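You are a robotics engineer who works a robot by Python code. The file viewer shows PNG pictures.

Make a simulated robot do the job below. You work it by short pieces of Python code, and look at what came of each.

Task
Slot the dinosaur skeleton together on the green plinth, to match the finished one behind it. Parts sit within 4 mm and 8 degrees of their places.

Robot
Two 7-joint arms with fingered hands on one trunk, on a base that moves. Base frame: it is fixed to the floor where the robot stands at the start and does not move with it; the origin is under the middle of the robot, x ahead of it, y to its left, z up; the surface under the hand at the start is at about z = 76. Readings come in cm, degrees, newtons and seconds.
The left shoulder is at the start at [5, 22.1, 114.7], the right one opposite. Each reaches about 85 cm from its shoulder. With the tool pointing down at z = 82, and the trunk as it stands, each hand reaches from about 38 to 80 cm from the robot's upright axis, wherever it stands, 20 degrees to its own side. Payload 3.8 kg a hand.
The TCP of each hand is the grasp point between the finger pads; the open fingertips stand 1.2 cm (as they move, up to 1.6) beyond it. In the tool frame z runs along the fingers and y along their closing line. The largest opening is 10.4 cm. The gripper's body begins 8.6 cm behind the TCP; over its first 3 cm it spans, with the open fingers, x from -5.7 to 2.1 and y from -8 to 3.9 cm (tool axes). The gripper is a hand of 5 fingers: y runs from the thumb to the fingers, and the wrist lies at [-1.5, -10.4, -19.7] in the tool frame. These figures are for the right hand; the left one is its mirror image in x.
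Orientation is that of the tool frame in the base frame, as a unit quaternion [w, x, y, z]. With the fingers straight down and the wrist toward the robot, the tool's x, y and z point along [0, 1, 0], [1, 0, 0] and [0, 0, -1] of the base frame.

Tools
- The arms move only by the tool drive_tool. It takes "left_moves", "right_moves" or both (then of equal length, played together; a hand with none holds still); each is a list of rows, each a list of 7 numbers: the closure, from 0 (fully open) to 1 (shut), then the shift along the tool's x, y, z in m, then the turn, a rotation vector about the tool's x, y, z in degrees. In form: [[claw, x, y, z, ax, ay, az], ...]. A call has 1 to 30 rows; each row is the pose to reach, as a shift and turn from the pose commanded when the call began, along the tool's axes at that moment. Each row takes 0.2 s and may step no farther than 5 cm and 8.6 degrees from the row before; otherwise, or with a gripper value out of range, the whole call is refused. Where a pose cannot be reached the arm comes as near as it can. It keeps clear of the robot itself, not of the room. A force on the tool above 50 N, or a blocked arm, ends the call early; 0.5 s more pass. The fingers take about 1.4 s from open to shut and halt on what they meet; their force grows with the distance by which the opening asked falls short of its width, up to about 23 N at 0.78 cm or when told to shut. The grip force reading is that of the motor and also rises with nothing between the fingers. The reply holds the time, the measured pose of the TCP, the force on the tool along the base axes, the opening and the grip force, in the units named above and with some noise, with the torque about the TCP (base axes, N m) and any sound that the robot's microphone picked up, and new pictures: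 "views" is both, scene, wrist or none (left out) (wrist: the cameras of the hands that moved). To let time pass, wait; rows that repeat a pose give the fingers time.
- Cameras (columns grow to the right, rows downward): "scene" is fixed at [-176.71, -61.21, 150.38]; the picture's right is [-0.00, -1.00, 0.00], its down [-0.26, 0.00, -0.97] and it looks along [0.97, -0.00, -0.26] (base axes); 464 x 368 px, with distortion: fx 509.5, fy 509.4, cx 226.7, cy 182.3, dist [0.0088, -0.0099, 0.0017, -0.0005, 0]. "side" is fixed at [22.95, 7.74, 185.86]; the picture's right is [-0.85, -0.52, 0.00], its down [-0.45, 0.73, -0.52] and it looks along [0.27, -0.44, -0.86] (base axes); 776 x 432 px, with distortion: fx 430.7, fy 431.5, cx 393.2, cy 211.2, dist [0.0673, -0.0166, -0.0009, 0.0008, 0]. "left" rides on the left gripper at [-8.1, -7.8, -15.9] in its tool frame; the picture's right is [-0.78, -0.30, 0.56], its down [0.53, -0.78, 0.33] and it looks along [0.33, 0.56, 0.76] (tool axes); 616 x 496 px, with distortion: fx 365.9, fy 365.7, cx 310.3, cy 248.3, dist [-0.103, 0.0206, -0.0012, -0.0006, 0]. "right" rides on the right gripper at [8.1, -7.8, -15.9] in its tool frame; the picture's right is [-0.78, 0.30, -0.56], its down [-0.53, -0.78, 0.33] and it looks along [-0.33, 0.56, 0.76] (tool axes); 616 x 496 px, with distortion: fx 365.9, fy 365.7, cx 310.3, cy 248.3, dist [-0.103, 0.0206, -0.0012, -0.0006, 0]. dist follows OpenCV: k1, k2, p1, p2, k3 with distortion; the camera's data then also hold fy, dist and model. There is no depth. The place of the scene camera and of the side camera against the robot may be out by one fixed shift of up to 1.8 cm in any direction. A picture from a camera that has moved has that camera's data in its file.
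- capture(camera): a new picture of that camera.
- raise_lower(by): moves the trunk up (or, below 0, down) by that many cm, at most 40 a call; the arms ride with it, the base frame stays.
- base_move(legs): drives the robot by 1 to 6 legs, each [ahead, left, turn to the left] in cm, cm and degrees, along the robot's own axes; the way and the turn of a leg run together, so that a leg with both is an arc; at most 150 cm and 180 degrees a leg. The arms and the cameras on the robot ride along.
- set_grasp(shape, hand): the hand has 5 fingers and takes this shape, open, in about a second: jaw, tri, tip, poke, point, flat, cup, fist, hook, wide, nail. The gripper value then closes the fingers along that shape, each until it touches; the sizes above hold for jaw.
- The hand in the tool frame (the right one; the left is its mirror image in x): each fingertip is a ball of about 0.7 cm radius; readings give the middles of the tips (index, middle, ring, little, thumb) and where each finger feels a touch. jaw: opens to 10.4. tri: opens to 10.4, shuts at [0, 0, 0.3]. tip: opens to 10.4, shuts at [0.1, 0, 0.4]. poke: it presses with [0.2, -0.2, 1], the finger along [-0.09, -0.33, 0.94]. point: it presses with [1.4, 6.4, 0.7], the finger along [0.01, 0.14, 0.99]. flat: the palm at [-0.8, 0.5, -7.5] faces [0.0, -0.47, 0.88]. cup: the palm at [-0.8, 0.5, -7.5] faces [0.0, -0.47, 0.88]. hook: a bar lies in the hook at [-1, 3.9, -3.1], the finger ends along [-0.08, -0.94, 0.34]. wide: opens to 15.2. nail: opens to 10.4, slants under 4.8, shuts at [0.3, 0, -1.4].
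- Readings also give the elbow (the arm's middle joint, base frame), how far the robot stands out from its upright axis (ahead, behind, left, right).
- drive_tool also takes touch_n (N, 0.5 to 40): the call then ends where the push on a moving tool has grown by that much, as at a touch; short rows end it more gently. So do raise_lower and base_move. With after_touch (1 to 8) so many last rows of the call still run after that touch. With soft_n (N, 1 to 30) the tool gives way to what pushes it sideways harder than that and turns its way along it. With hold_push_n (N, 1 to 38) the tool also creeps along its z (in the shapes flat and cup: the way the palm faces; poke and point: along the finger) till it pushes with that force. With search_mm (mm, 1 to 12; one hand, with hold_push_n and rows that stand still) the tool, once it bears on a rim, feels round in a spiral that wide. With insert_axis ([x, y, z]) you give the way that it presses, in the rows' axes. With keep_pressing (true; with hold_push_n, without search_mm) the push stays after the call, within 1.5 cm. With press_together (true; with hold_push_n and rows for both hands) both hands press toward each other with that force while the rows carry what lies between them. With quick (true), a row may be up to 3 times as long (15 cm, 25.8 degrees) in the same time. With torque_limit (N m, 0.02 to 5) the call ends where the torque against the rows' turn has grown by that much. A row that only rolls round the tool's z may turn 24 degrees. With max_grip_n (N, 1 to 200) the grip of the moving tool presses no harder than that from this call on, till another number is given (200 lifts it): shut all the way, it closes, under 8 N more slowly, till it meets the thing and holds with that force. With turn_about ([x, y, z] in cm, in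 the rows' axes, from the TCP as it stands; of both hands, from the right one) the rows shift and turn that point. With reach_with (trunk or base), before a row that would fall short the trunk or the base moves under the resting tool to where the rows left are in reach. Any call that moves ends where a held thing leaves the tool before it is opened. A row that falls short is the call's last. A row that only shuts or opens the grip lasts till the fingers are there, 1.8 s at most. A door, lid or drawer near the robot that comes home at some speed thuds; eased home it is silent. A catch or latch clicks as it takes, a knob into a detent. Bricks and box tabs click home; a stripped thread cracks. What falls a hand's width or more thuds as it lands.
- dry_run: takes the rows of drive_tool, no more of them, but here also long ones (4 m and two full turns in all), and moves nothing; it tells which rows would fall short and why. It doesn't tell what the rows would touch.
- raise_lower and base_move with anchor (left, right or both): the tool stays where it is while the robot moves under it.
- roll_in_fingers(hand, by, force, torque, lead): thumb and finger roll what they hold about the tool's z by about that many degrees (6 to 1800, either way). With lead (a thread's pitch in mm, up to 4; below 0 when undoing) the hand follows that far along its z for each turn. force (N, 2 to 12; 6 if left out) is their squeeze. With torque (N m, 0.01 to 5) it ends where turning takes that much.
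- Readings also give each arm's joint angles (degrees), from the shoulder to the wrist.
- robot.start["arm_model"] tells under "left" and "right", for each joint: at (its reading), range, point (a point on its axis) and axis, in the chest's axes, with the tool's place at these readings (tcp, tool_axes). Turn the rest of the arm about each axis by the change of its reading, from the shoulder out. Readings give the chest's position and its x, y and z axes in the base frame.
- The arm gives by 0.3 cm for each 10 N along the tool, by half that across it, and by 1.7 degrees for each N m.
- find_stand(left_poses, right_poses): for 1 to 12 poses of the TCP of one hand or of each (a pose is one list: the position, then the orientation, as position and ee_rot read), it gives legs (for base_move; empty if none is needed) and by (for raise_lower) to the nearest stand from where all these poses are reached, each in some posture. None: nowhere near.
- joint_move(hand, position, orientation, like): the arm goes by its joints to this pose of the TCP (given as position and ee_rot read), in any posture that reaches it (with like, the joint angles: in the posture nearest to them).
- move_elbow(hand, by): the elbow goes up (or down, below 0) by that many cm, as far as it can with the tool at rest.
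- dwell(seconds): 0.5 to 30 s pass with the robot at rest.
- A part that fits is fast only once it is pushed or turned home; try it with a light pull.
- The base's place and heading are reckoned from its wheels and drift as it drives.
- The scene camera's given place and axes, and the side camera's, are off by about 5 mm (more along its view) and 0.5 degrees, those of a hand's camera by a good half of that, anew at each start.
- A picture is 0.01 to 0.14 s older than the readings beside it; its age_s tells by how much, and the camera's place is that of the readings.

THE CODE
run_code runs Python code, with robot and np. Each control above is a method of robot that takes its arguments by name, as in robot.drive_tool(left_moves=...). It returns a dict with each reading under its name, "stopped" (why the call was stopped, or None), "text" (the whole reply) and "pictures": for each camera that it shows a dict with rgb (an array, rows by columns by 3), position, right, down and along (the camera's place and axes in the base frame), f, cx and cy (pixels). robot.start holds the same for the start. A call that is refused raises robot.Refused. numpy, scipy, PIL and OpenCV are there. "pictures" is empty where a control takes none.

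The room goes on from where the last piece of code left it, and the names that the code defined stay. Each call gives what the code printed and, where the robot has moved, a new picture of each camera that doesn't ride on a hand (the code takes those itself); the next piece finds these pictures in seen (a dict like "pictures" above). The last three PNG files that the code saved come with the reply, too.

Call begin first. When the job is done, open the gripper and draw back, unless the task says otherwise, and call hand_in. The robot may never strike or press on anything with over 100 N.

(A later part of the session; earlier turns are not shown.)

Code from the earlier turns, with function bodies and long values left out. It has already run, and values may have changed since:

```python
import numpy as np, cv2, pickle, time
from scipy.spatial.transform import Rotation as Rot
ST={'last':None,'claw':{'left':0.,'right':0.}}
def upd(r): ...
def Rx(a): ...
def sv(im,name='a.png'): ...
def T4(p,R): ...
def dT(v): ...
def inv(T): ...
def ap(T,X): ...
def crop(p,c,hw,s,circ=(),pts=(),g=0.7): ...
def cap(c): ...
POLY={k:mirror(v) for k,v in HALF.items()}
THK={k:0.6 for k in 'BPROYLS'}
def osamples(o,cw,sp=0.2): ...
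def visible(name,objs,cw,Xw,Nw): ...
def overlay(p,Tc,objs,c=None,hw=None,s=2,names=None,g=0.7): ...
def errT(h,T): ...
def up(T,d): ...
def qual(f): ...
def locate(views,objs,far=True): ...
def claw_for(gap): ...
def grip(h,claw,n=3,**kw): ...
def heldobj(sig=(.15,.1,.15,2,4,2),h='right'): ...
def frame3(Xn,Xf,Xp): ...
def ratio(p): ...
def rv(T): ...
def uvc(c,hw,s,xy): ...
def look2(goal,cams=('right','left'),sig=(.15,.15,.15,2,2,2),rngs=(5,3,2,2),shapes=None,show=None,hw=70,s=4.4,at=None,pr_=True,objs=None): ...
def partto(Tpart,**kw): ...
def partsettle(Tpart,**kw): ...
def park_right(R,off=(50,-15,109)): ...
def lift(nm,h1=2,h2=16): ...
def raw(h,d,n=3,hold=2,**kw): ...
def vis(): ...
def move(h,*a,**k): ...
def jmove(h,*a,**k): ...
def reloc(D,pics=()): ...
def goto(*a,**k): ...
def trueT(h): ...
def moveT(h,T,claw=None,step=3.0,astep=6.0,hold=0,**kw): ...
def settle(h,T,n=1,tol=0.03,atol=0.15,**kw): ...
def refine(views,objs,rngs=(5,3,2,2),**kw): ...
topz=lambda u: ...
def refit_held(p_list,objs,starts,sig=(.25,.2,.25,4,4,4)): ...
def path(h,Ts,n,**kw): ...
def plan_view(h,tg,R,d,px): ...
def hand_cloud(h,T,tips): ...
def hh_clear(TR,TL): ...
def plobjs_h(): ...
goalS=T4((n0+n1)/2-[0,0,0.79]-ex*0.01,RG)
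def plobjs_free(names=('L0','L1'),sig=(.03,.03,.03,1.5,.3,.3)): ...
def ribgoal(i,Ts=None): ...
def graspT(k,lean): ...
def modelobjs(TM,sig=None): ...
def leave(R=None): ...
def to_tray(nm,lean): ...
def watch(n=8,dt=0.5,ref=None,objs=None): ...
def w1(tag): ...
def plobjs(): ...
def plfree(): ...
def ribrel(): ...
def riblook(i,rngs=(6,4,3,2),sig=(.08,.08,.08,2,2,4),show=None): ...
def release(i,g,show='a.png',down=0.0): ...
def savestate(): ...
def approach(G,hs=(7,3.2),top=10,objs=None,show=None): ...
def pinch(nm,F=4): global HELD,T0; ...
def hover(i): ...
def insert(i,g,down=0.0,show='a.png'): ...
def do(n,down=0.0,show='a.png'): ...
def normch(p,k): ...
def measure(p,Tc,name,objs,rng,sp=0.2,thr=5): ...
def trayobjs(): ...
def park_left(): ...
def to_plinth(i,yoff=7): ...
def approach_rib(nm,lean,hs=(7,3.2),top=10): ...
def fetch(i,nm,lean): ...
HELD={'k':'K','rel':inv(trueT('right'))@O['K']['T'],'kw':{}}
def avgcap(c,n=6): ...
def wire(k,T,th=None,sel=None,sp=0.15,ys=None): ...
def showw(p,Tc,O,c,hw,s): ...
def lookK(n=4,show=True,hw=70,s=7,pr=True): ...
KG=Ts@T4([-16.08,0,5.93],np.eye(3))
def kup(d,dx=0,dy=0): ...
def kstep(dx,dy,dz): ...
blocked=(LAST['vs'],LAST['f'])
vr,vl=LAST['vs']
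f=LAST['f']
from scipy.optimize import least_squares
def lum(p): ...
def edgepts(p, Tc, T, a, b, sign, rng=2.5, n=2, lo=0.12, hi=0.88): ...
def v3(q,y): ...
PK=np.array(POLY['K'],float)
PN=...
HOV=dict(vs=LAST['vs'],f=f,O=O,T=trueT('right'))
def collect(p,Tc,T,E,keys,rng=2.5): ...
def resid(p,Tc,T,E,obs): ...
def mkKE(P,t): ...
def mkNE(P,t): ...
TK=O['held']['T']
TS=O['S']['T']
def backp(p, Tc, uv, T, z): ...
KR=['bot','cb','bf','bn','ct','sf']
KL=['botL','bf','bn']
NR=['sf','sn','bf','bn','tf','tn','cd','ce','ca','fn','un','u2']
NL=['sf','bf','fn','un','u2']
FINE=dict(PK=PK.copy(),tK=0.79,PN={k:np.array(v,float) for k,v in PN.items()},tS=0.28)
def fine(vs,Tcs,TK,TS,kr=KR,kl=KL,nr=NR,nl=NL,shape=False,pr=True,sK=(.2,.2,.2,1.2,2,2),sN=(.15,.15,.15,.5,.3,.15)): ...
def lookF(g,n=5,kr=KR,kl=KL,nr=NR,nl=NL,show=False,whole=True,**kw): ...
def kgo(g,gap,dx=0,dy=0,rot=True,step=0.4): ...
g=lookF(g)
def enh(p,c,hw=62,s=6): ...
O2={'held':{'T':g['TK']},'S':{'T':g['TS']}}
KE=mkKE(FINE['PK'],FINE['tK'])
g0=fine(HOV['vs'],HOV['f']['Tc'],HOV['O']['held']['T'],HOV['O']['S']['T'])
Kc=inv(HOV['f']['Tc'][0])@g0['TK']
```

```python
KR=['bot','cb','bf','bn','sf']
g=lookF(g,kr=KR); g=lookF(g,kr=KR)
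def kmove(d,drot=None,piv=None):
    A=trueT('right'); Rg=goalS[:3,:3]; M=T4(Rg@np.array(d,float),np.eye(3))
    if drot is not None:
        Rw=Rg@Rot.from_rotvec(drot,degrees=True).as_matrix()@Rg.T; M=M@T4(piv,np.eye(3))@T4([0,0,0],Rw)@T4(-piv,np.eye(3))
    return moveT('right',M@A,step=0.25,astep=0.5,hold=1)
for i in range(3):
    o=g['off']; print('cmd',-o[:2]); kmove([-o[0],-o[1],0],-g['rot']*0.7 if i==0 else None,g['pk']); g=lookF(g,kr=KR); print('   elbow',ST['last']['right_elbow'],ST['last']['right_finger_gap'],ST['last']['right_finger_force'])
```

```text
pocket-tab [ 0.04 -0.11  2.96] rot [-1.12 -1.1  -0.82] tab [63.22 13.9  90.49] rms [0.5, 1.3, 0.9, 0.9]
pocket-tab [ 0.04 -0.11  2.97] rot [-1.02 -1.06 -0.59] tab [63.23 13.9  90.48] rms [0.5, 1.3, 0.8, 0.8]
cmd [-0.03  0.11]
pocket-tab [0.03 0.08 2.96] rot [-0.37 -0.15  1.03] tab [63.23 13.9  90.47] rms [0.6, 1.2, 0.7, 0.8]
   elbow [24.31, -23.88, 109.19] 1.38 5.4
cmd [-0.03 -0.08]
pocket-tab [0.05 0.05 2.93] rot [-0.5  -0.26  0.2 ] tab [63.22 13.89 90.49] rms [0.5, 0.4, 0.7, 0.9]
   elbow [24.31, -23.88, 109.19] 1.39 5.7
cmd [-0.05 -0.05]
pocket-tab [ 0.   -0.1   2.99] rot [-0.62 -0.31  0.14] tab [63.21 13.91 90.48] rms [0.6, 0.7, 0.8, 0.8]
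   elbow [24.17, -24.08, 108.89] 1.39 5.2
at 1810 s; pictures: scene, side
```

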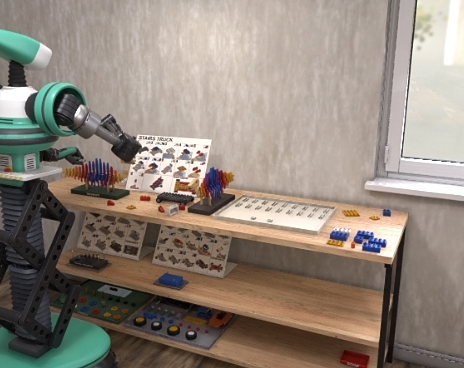

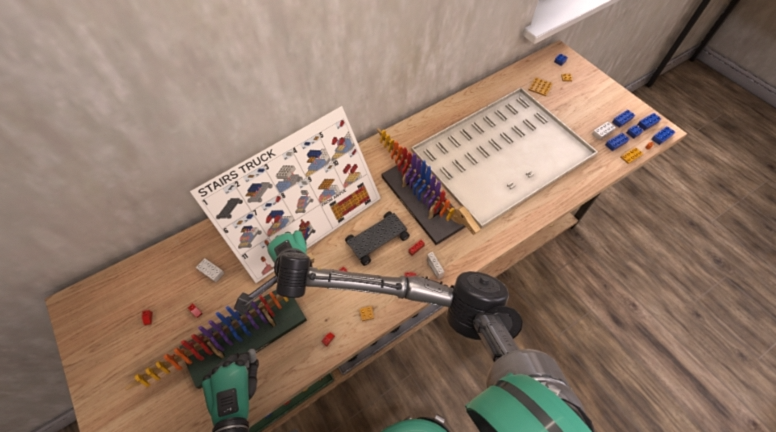

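```python
_mkKE0=mkKE
def mkKE(P,t):
    E=_mkKE0(P,t); z=P[1][1]
    E['botF']=(v3((-1.5,z),t),v3((-4.8,z),t),3); E['botB']=(v3(P[1],t),v3((1.1,z),t),1); E['top']=(v3(P[5],-t),v3(P[6],-t),2)
    return E
NR2=['sf','sn','ca','un','u2']; KL2=['botF','botB','bf','bn']; NL2=['sf','fn','un','u2']
kmove([0,0.08,-1.4]); g=lookF(g,kr=KR,nr=NR2)
o=g['off']; kmove([-o[0],-o[1],0.35-o[2]]); g=lookF(g,kr=KR,nr=NR2,show=True); print([np.round(r,1) for r in g['res']])
h=fine(g['vs'],g['f']['Tc'],g['TK'],g['TS'],KR,KL2,NR2,NL2)
h=fine(g['vs'],g['f']['Tc'],g['TK'],g['TS'],['cb','bf','bn','sf'],KL2,NR2,NL2)
```

```text
pocket-tab [0.02 0.02 1.59] rot [-0.77 -0.31  0.14] tab [63.23 13.92 90.46] rms [0.5, 0.8, 0.7, 0.7]
pocket-tab [-0.03 -0.01  0.32] rot [-0.68 -0.94  0.19] tab [63.22 13.91 90.48] rms [1.0, 2.7, 0.5, 0.6]
[array([-1.4, -0.3,  1.1, -1.5, -0.2,  0.3, -1.5,  0.8, -0.1, -1.3,  1.2]), array([ 0.1, -0.3, -0. , -0.6,  0.6,  7.2,  0.6,  2.5]), array([-0.9, -0.4, -0. ,  0.9,  0.2, -0.3, -0.3,  0.3, -0.1]), array([-0.1, -0.2, -0.7, -0.5,  0.5,  0.6, -1.1, -0.4])]
pocket-tab [-0.05 -0.03  0.29] rot [-0.67 -0.44  0.3 ] tab [63.21 13.91 90.48] rms [1.2, 2.4, 0.5, 0.6]
pocket-tab [-0.05 -0.04  0.28] rot [-0.67 -0.37  0.48] tab [63.21 13.91 90.48] rms [1.0, 2.3, 0.5, 0.6]
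at 1814 s; pictures: scene, side, a.png, b.png
```

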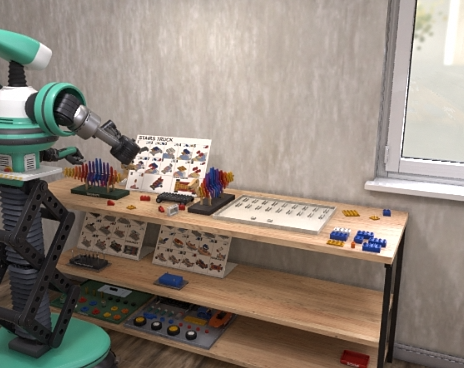

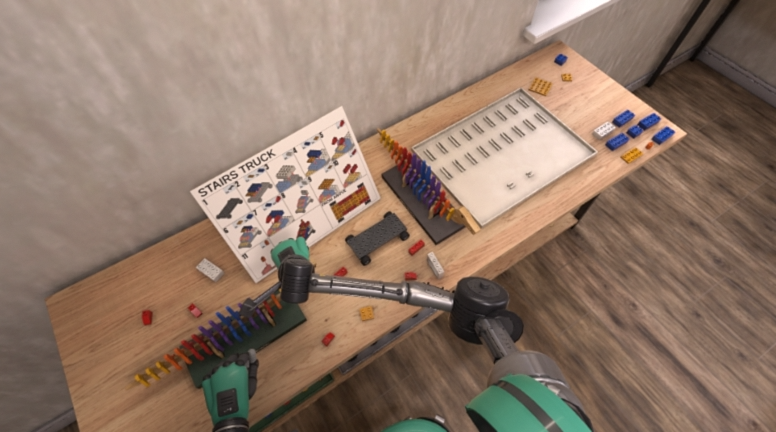

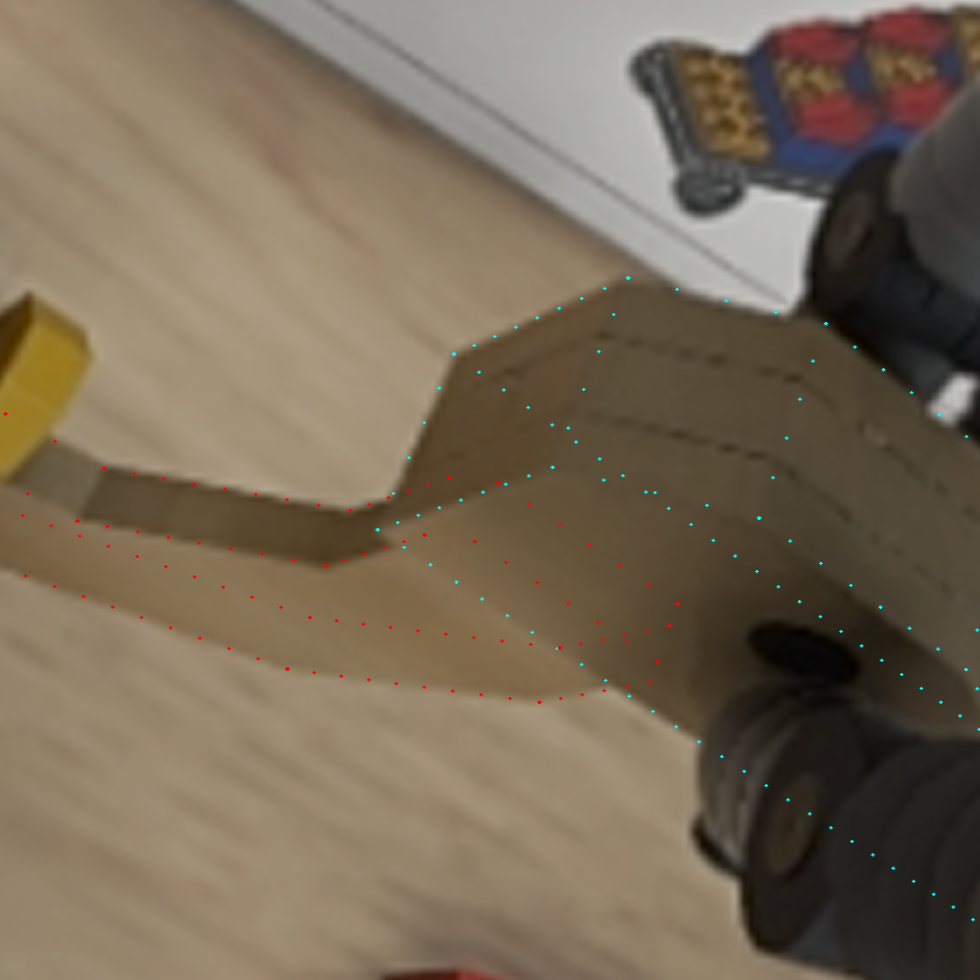

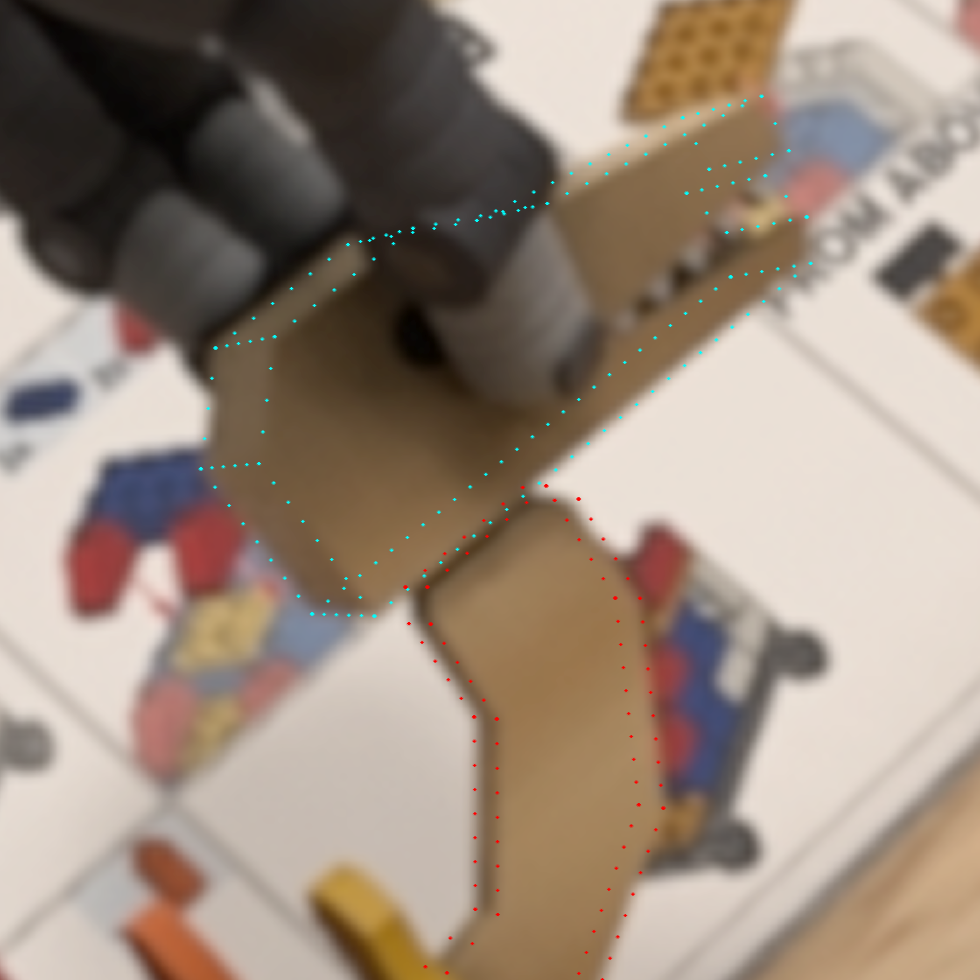

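```python
KR2=['cb','bf','bn','sf']; KL2=['botF','botB','bn']
bv,bf_=blocked
Ob=plobjs(); TKb=bf_['Tc'][0]@inv(g['f']['Tc'][0])@g['TK']
for dz in (0.2,0.35):
    TSb=T4([0,0,-dz],np.eye(3))@g['TS']
    h=fine(bv,bf_['Tc'],TKb,TSb,KR,KL2,NR2,NL2,sN=(.2,.2,.3,.8,2,.3))
def lk(g,show=False): return lookF(g,kr=KR,kl=KL2,nr=NR2,nl=NL2,show=show,sN=(.2,.2,.3,.6,.8,.2))
g=lk(g)
o=g['off']; kmove([-o[0],-o[1]*0.8,-0.2]); g=lk(g)
```

```text
pocket-tab [ 0.03 -0.21 -0.11] rot [ 1.95 -0.61  0.3 ] tab [63.14 13.93 90.2 ] rms [3.5, 2.1, 0.5, 0.8]
pocket-tab [ 0.03 -0.21 -0.11] rot [ 1.95 -0.6   0.3 ] tab [63.14 13.93 90.2 ] rms [3.5, 2.1, 0.5, 0.9]
pocket-tab [-0.06 -0.06  0.29] rot [-2.7  -0.71  1.76] tab [63.23 13.89 90.47] rms [2.3, 1.1, 0.5, 0.6]
pocket-tab [ 0.   -0.07  0.02] rot [-3.55 -0.72  2.05] tab [63.19 13.93 90.49] rms [3.5, 0.6, 0.5, 0.5]
at 1815 s; pictures: scene, side
```

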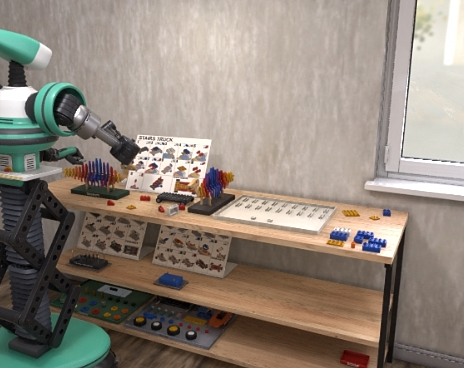

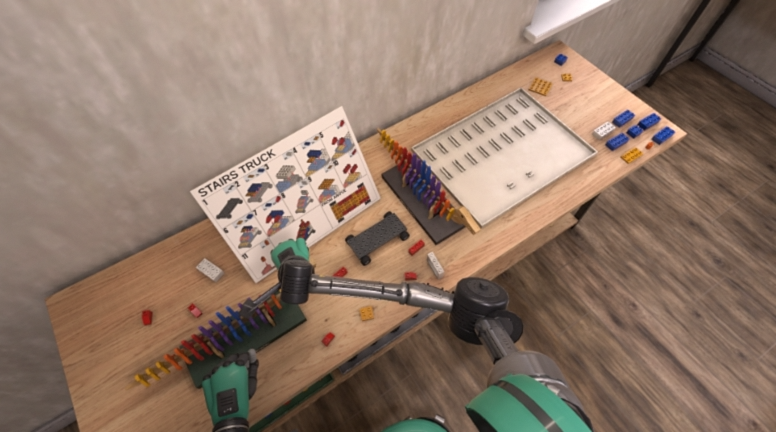

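```python
_mkKE1=mkKE
def mkKE(P,t):
    E=_mkKE1(P,t); z=P[1][1]
    E['cbF']=(v3(P[1],0.35),v3(P[1],-t),2); E['botT']=(v3((-0.45,z),t),v3((-1.3,z),t),1)
    a=np.array(P[1]); b=np.array(P[2]); E['bnT']=(v3(a+(b-a)*.15,t),v3(a+(b-a)*.9,t),2)
    return E
KR3=['cbF','bf','bnT','sf']
Kcam=None
def lookG(g,Kc,n=4,show=False,sK=(.08,.08,.08,.3,.5,.4),kl=['botF','bn']):
    upd(robot.dwell(seconds=0.5))
    vr=avgcap('right',n); vl=avgcap('left',n)
    O=plobjs(); O['held']=heldobj((.05,.05,.05,.5,.5,.5))
    f=refine([vr,vl],{k:v for k,v in O.items() if k in('plinth','L0','L1')}|{k:dict(v,occ=True) for k,v in O.items() if k not in('plinth','L0','L1')} if False else plfree()|{'held':O['held']},rngs=(3,2,2),vsig=(.15,.15,.12,.2,.2,.2),sp=0.25)
    h=fine([vr,vl],f['Tc'],f['Tc'][0]@Kc,g['TS'],KR3,kl,NR2,NL2,sK=sK,sN=(.2,.2,.3,.6,.8,.2))
    h['Kc']=inv(f['Tc'][0])@h['TK']; HELD['rel']=inv(trueT('right'))@h['TK']; h['vs']=[vr,vl]; h['f']=f
    if show:
        O2={'held':{'T':h['TK']},'S':{'T':h['TS']}}
        sv(showw(vr,f['Tc'][0],O2,ap(h['TK'],[1.2,0,0]),70,7),'a.png'); sv(showw(vl,f['Tc'][1],O2,ap(h['TK'],[-.5,0,0]),70,7),'b.png')
    return h
# reference pose of the skull in the camera: roll -0.68, pitch -0.4, yaw 0.2 against the tab as last read at clean hover
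TKr=g['TS']@T4([0,0,0],Rot.from_rotvec([-0.68,-0.4,0.2],degrees=True).as_matrix()); TKr[:3,3]=g['TK'][:3,3]
Kc=inv(g['f']['Tc'][0])@TKr
for i in range(2):
    h=fine(g['vs'],g['f']['Tc'],g['f']['Tc'][0]@Kc,g['TS'],KR3,['botF','bn'],NR2,NL2,sK=(.15,.15,.15,.3,.5,.4),sN=(.2,.2,.3,.6,.8,.2)); 
    TKr[:3,3]=h['TK'][:3,3]; Kc=inv(g['f']['Tc'][0])@TKr
print([np.round(r,1) for r in h['res']])
g=lookG(g,Kc,show=True); print([np.round(r,1) for r in g['res']])
```

```text
pocket-tab [-0.    0.07  0.03] rot [-1.19 -0.29  0.61] tab [63.19 13.93 90.49] rms [2.6, 0.2, 0.5, 0.5]
pocket-tab [0.   0.07 0.04] rot [-1.16 -0.32  0.58] tab [63.19 13.93 90.49] rms [2.7, 0.2, 0.5, 0.5]
[array([ 0.3,  0.9, -5.9, -2. , -1.7,  2.2,  3.2,  0.2]), array([-0.1, -0.1, -0.1,  0.1,  0.4]), array([-1.2, -0.4,  0.3,  0.7,  0.1, -0.2, -0.2,  0.2, -0.2]), array([-0.2, -0. , -0.2,  0.3,  0.7, -0.9, -0.2])]
pocket-tab [ 0.01 -0.01  0.05] rot [-0.69 -1.03  0.64] tab [63.18 13.94 90.5 ] rms [1.9, 2.2, 0.6, 0.5]
[array([-0.4,  0.5, -0.6, -0.8,  0.4,  0.5, -4.8,  1.9]), array([ 0. , -0. ,  0.1, -0.2,  4.9]), array([-1.3, -0.5,  0.2,  0.9,  0.2, -0.2, -0.2,  0.2, -0.1]), array([-0.2, -0. , -0.1,  0.4,  0.8, -1.1, -0.2])]
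at 1816 s; pictures: scene, side, a.png, b.png
```

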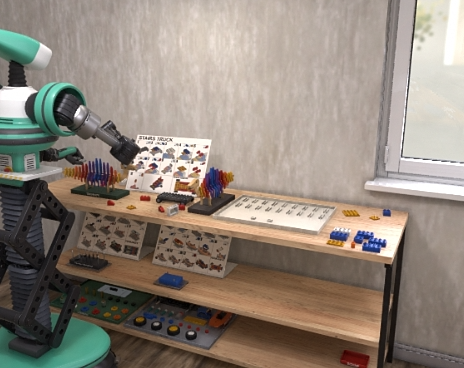

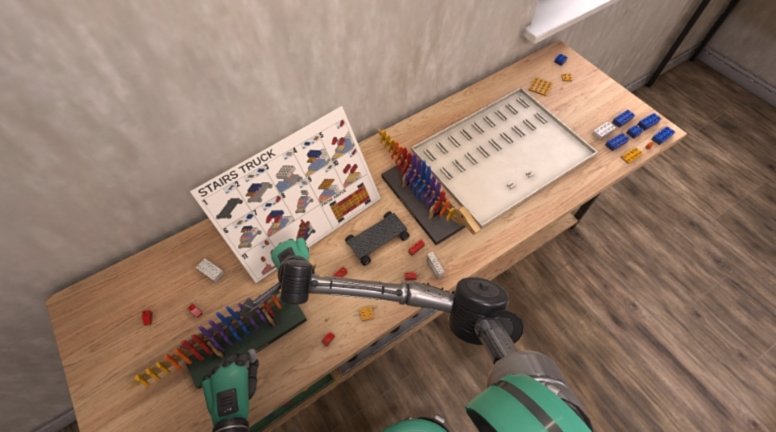

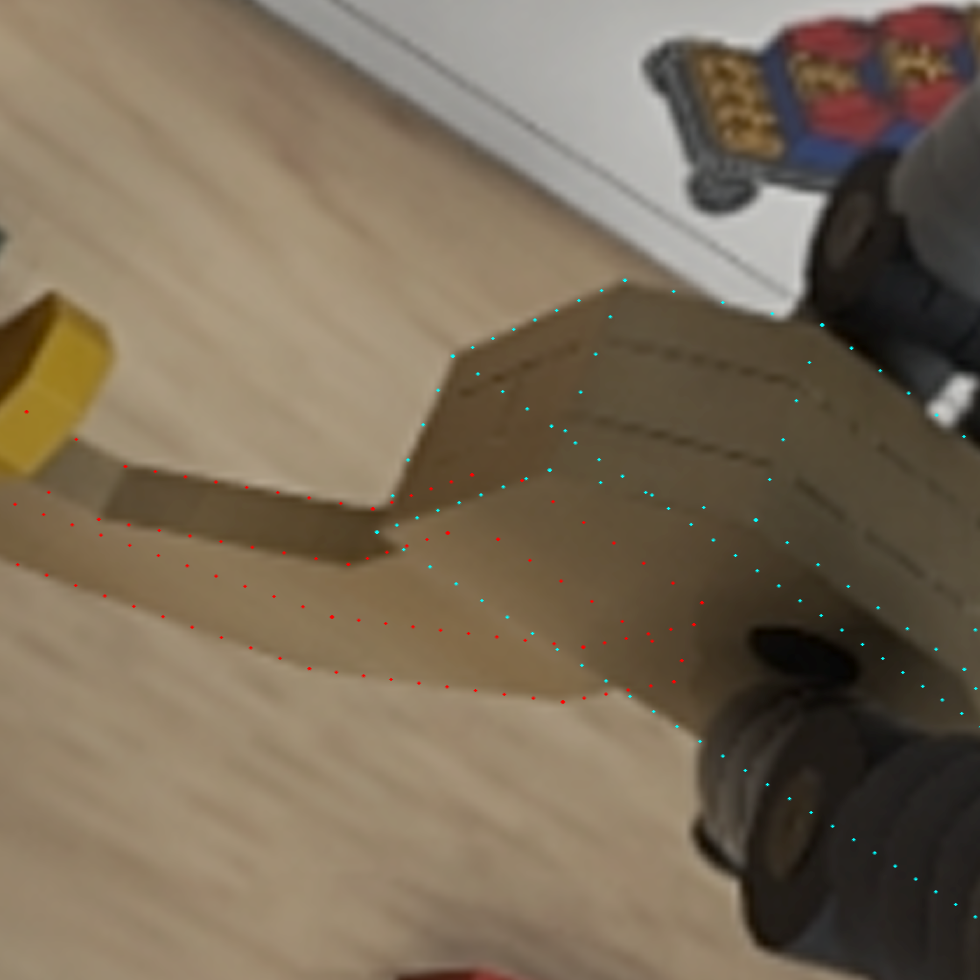

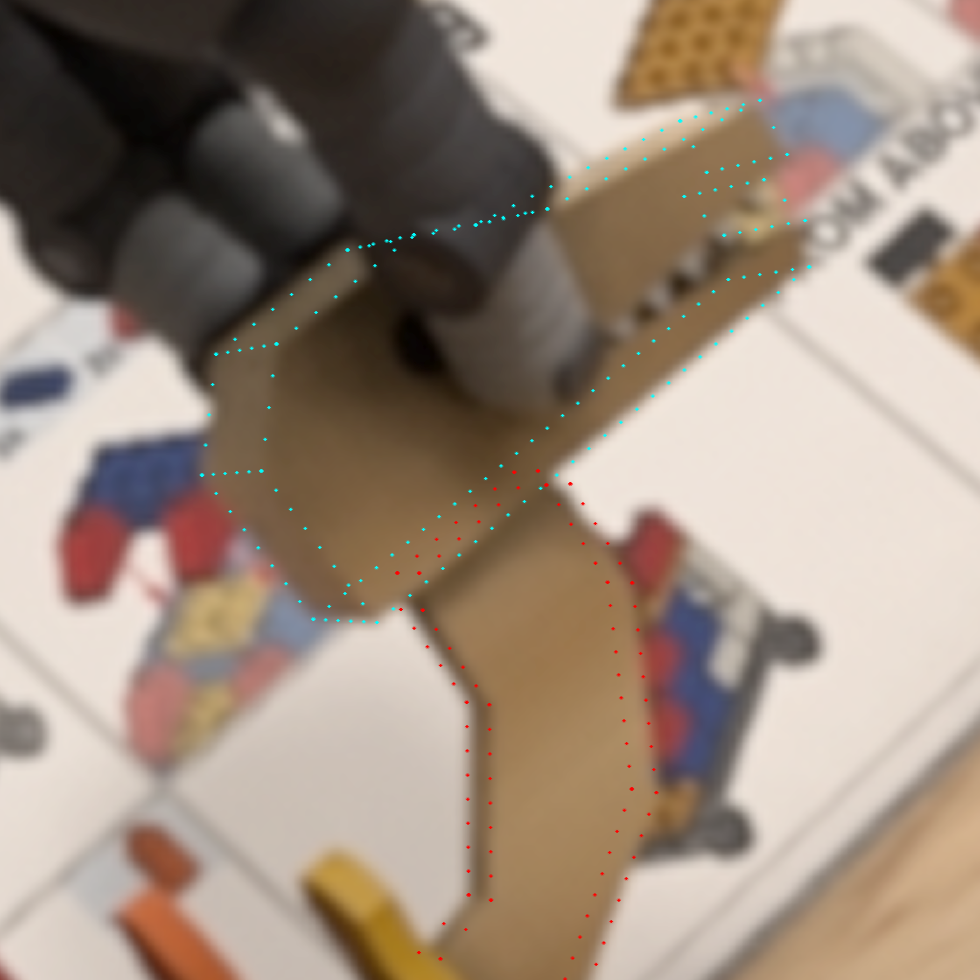

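```python
REF=dict(Tc=g['f']['Tc'][1].copy(),TS=g['TS'].copy())
def neckdrop(p=None):
    p=p or cap('left'); NE=mkNE(FINE['PN'],FINE['tS']); ob=collect(p,REF['Tc'],REF['TS'],NE,['sf','un','u2'],rng=3.5)
    s=least_squares(lambda x: np.r_[resid(p,REF['Tc'],REF['TS']@T4([x[0],0,x[1]],np.eye(3)),NE,ob),x[0]/0.3],[0,0]); return s.x
z0=neckdrop(); print(z0)
for i in range(5):
    r=kmove([0,0,-0.15]); upd(robot.dwell(seconds=0.5)); z=neckdrop()-z0
    print(i,z,ST['last']['right_contact_force'])
    if z[1]<-0.07: break
g=lookG(g,g['Kc'],show=True); print([np.round(r,1) for r in g['res']])
```

```text
[ 0.02 -0.03]
0 [0.01 0.02] [-0.5, 0.8, -0.1]
1 [ 0.01 -0.03] [0.0, -0.4, 1.2]
2 [ 0.04 -0.1 ] [0.3, -0.6, 1.2]
pocket-tab [-0.09  0.04 -0.13] rot [-0.89 -0.48  0.82] tab [63.25 13.97 90.3 ] rms [1.0, 1.6, 0.7, 1.3]
[array([-0.1,  0.6, -1. ,  0.3, -0.3,  0.6,  2.3, -0.9]), array([-0.1, -0. ,  0.1, -3.6,  0.1]), array([-0.9, -0.7,  0.8,  0.6,  0. ,  0. ,  0.8, -1. ,  0.2]), array([ 0.2, -0. , -3. ,  0.4,  1.3, -0.6, -0.1])]
at 1820 s; pictures: scene, side, a.png, b.png
```

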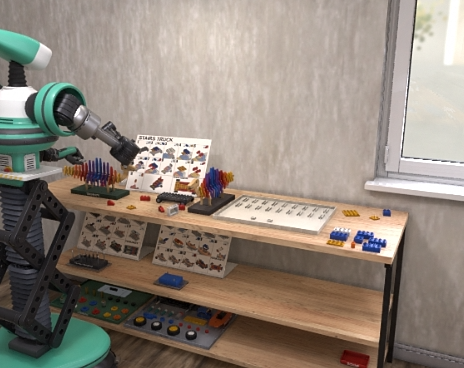

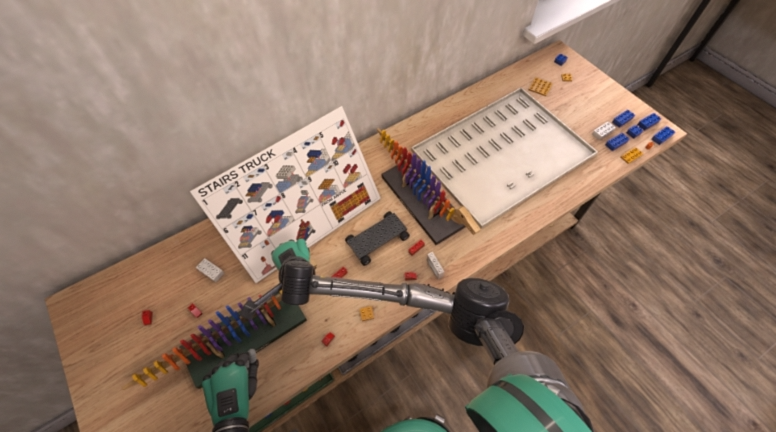

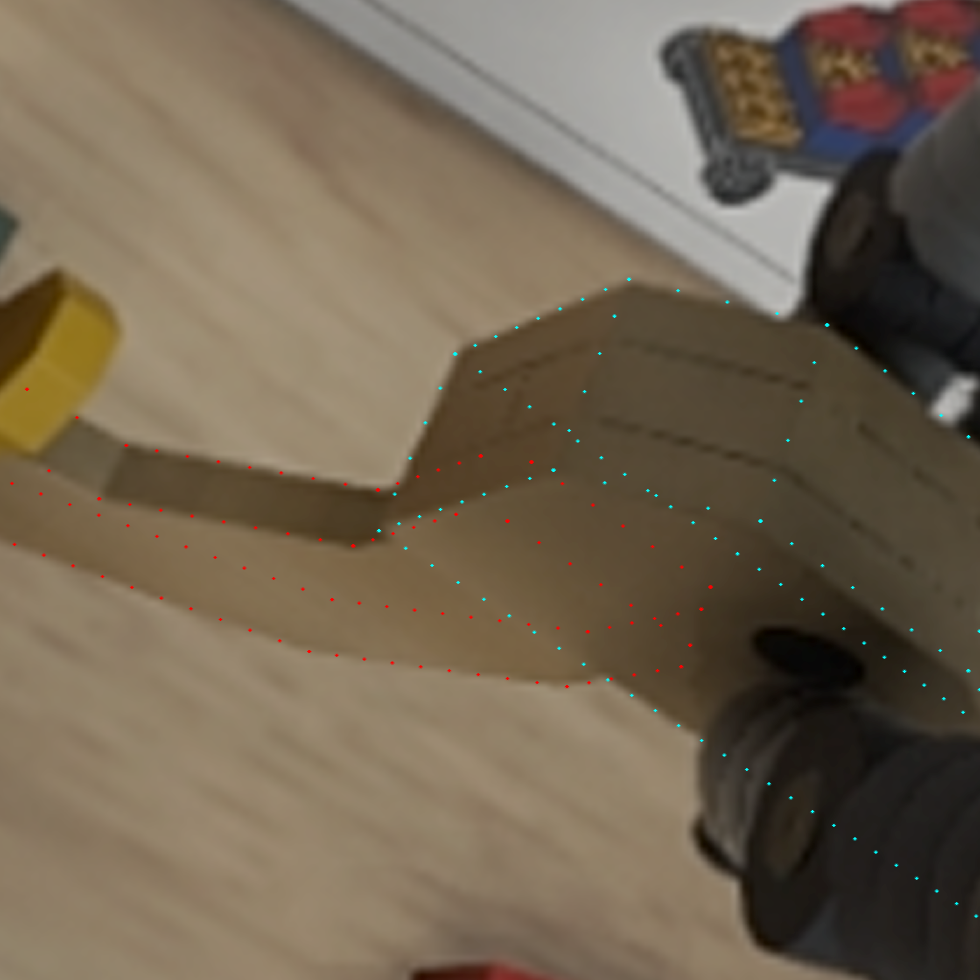

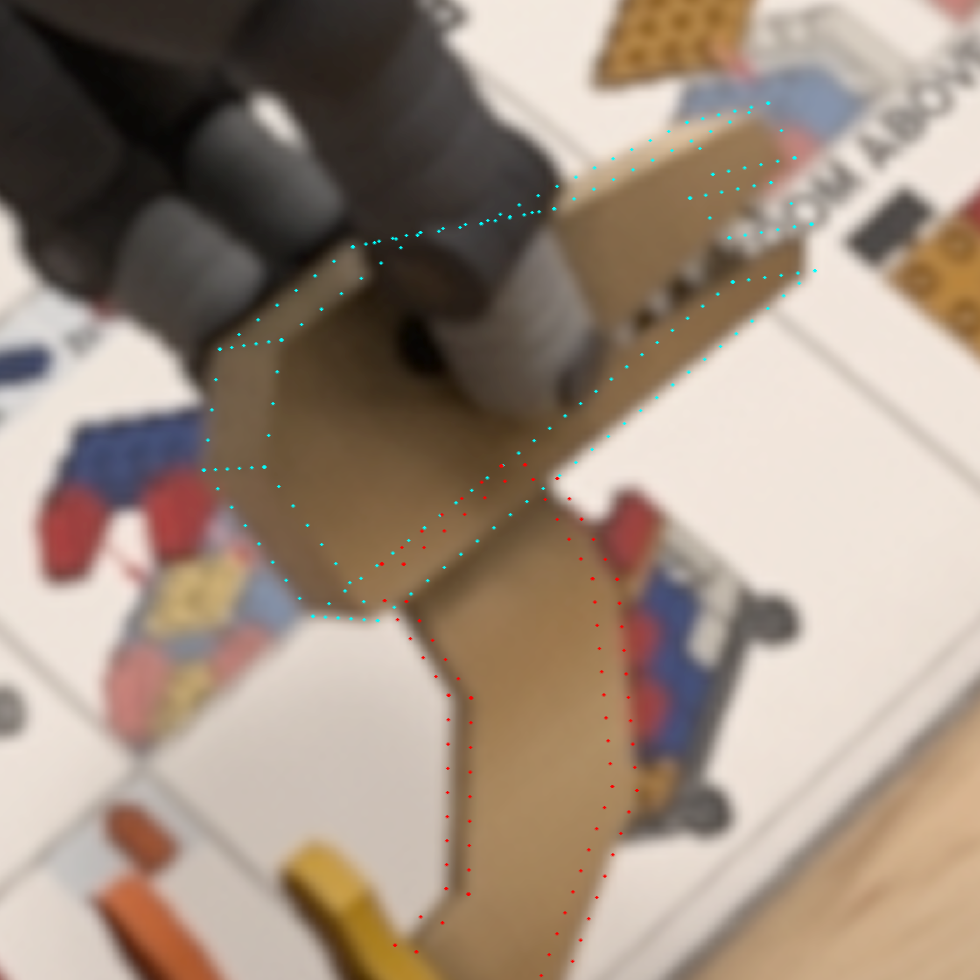

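```python
blocked2=g
print(neckdrop()-z0)
for i in range(6):
    r=kmove([0,-0.04,0]); g=lookG(g,g['Kc'],n=2,sK=(.08,.08,.08,.5,1.0,.5)); z=neckdrop(g['vs'][1])-z0
    print('   ',i,z,ST['last']['right_contact_force'],ST['last']['right_elbow'])
    if z[1]>-0.04: break
g=lookG(g,g['Kc'],show=True,sK=(.08,.08,.08,.5,1.0,.5)); print([np.round(r,1) for r in g['res']])
```

```text
[ 0.03 -0.1 ]
pocket-tab [-0.05  0.06 -0.07] rot [-1.07 -0.82  0.9 ] tab [63.28 13.95 90.29] rms [1.1, 1.1, 0.7, 1.4]
    0 [ 0.04 -0.1 ] [-0.8, -0.2, 1.6] [23.63, -23.52, 107.98]
pocket-tab [-0.05  0.05 -0.09] rot [-1.24 -0.71  0.99] tab [63.28 13.94 90.31] rms [1.1, 1.8, 0.7, 1.4]
    1 [ 0.04 -0.1 ] [-0.8, -0.7, 1.0] [23.63, -23.52, 107.98]
pocket-tab [-0.03  0.07 -0.06] rot [-2.42 -1.09  0.68] tab [63.34 13.94 90.35] rms [6.3, 1.2, 0.5, 1.4]
    2 [ 0.05 -0.1 ] [0.5, 0.3, 1.7] [23.7, -23.36, 108.03]
pocket-tab [-0.04  0.06 -0.06] rot [-1.43 -1.56  0.95] tab [63.33 13.96 90.35] rms [0.8, 1.7, 0.5, 0.7]
    3 [ 0.01 -0.09] [1.1, -0.2, 1.0] [23.7, -23.36, 108.03]
pocket-tab [-0.03  0.09 -0.04] rot [-1.21 -1.8   0.68] tab [63.32 13.97 90.36] rms [0.8, 1.9, 0.5, 0.7]
    4 [ 0.01 -0.09] [0.7, -0.6, 1.6] [23.7, -23.36, 108.03]
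pocket-tab [-0.01  0.07 -0.04] rot [-2.43 -1.46 -0.36] tab [63.37 13.97 90.36] rms [1.1, 5.0, 0.5, 2.9]
    5 [ 0.11 -0.08] [0.1, 0.0, 1.5] [23.82, -23.11, 107.85]
pocket-tab [ 0.01  0.1  -0.02] rot [-2.56 -1.37 -0.61] tab [63.38 13.97 90.36] rms [1.1, 2.4, 0.5, 2.8]
[array([ 0.4,  0.1,  0.4, -1.1,  0.5,  0.3, -2.4,  1.4]), array([ 1.1,  0.3, -0.5, -1. , -5.1]), array([-1.1,  0. , -0. ,  0.6,  0.1, -0.2,  0.5, -0.5, -0.1]), array([ 0.3,  0.1, -7.1,  1.1,  1.6, -0.5, -0.3])]
at 1826 s; pictures: scene, side, a.png, b.png
```

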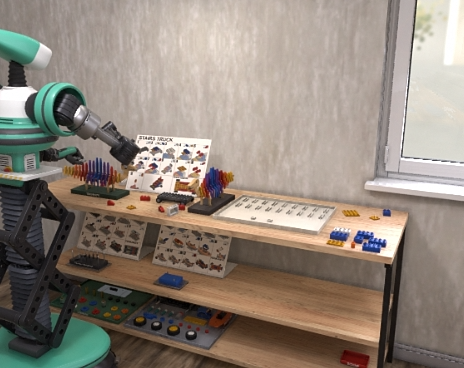

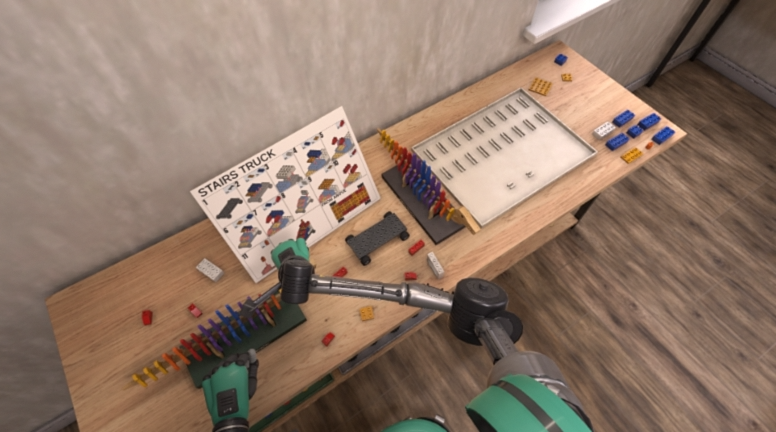

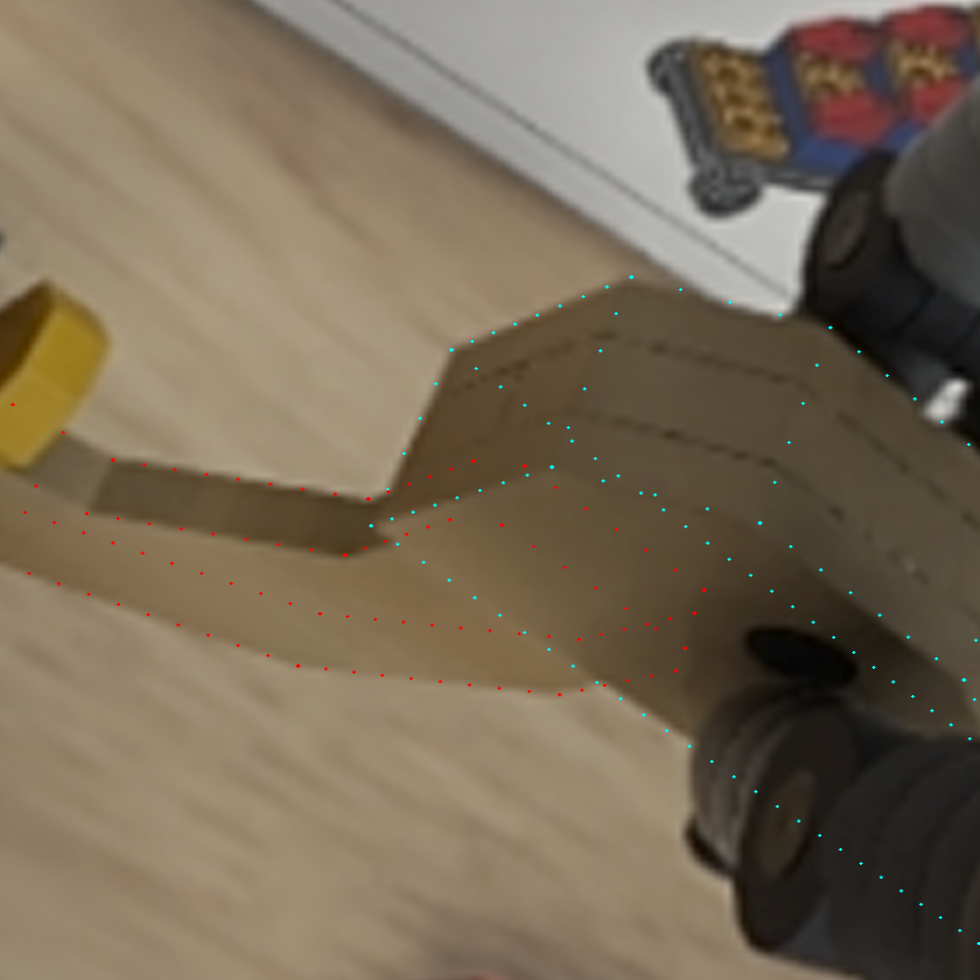

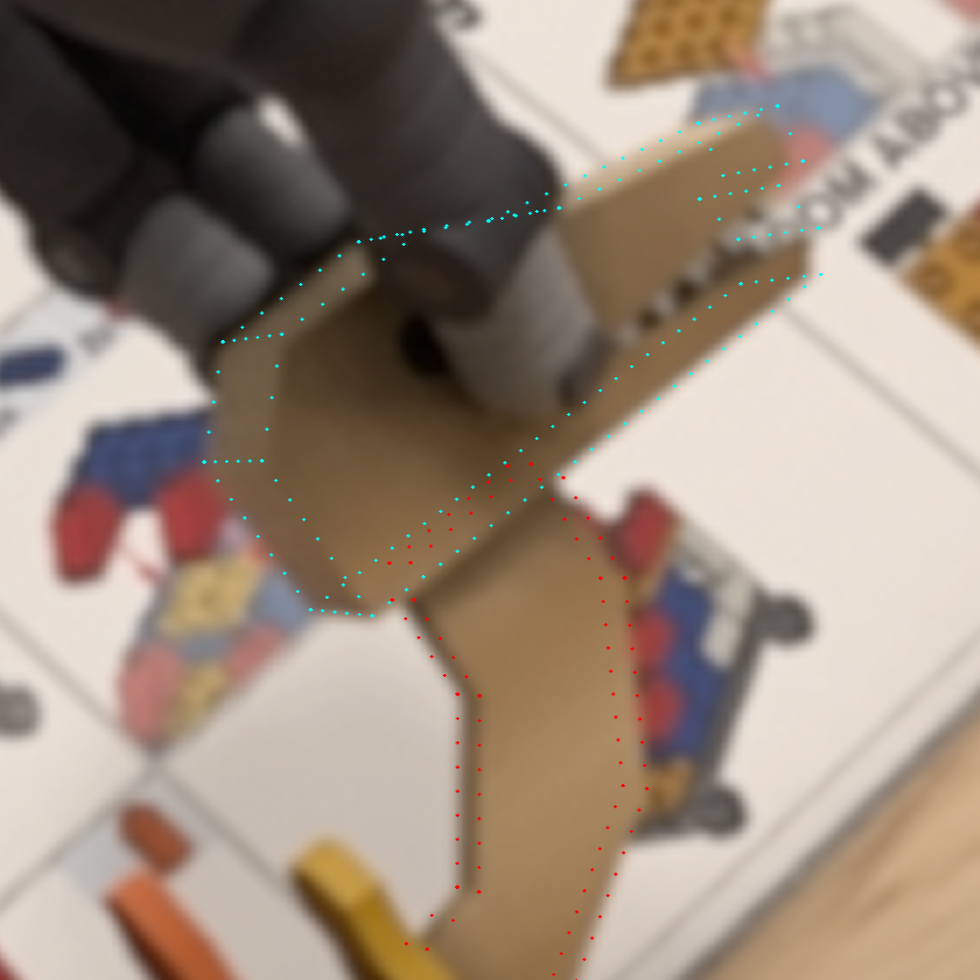

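```python
kmove([0,0.1,0.45]); kmove([0,0,1.8])
g['TS']=REF['TS'].copy()
HELD['rel']=inv(trueT('right'))@(trueT('right')@HELD['rel'])
g=lookF(g,kr=KR,nr=NR2,sN=(.2,.2,.2,1.0,.3,.3)); print([np.round(r,1) for r in g['res']])
g=lookF(g,kr=KR,nr=NR2,sN=(.2,.2,.2,1.0,.3,.3),show=True); print([np.round(r,1) for r in g['res']])
print(rv(inv(goalS)@g['TS']),rv(inv(goalS)@g['O']['S']['T']),rv(inv(goalS)@g['TK']),neckdrop()-z0)
```

```text
pocket-tab [-0.1  -0.06  1.85] rot [-1.17  0.23 -1.03] tab [63.23 13.94 90.48] rms [0.7, 2.0, 0.5, 1.3]
[array([ 0.3, -1.1,  0.7, -0.6,  0.6,  0.3, -1.4,  0.5, -0.8,  0. ,  0.4]), array([-0.5, -0.6,  3.8, -0.5, -3.2,  0.8,  1.5,  1.6]), array([-1. , -0.4,  0.4,  0.8, -0.1,  0. ,  0.8, -0.3, -0.3]), array([-0.1, -0.3,  0.3, -3.4,  0.1,  0.9, -0.8, -0. ])]
pocket-tab [-0.1  -0.06  1.82] rot [-1.11  0.3  -0.98] tab [63.26 13.93 90.47] rms [0.6, 2.0, 0.6, 1.2]
[array([ 0.1, -0.6,  0.7, -0.6,  0.7,  0.1, -1.1,  0.4, -0.6, -0.1,  0.5]), array([-0.5, -0.6,  3.7, -0.5, -3.2,  0.7,  1.4,  2.4]), array([-1.2, -0.4,  0.3,  0.9,  0. , -0.1,  0.7, -0.5, -0.1]), array([-0.1, -0.3, -0. , -3.1,  0.3,  0.8, -1. , -0.1])]
[ 0.49 -0.09  0.04] [ 1.08 -0.01 -0.08] [-0.62  0.22 -0.94] [0.03 0.01]
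at 1830 s; pictures: scene, side, a.png, b.png
```

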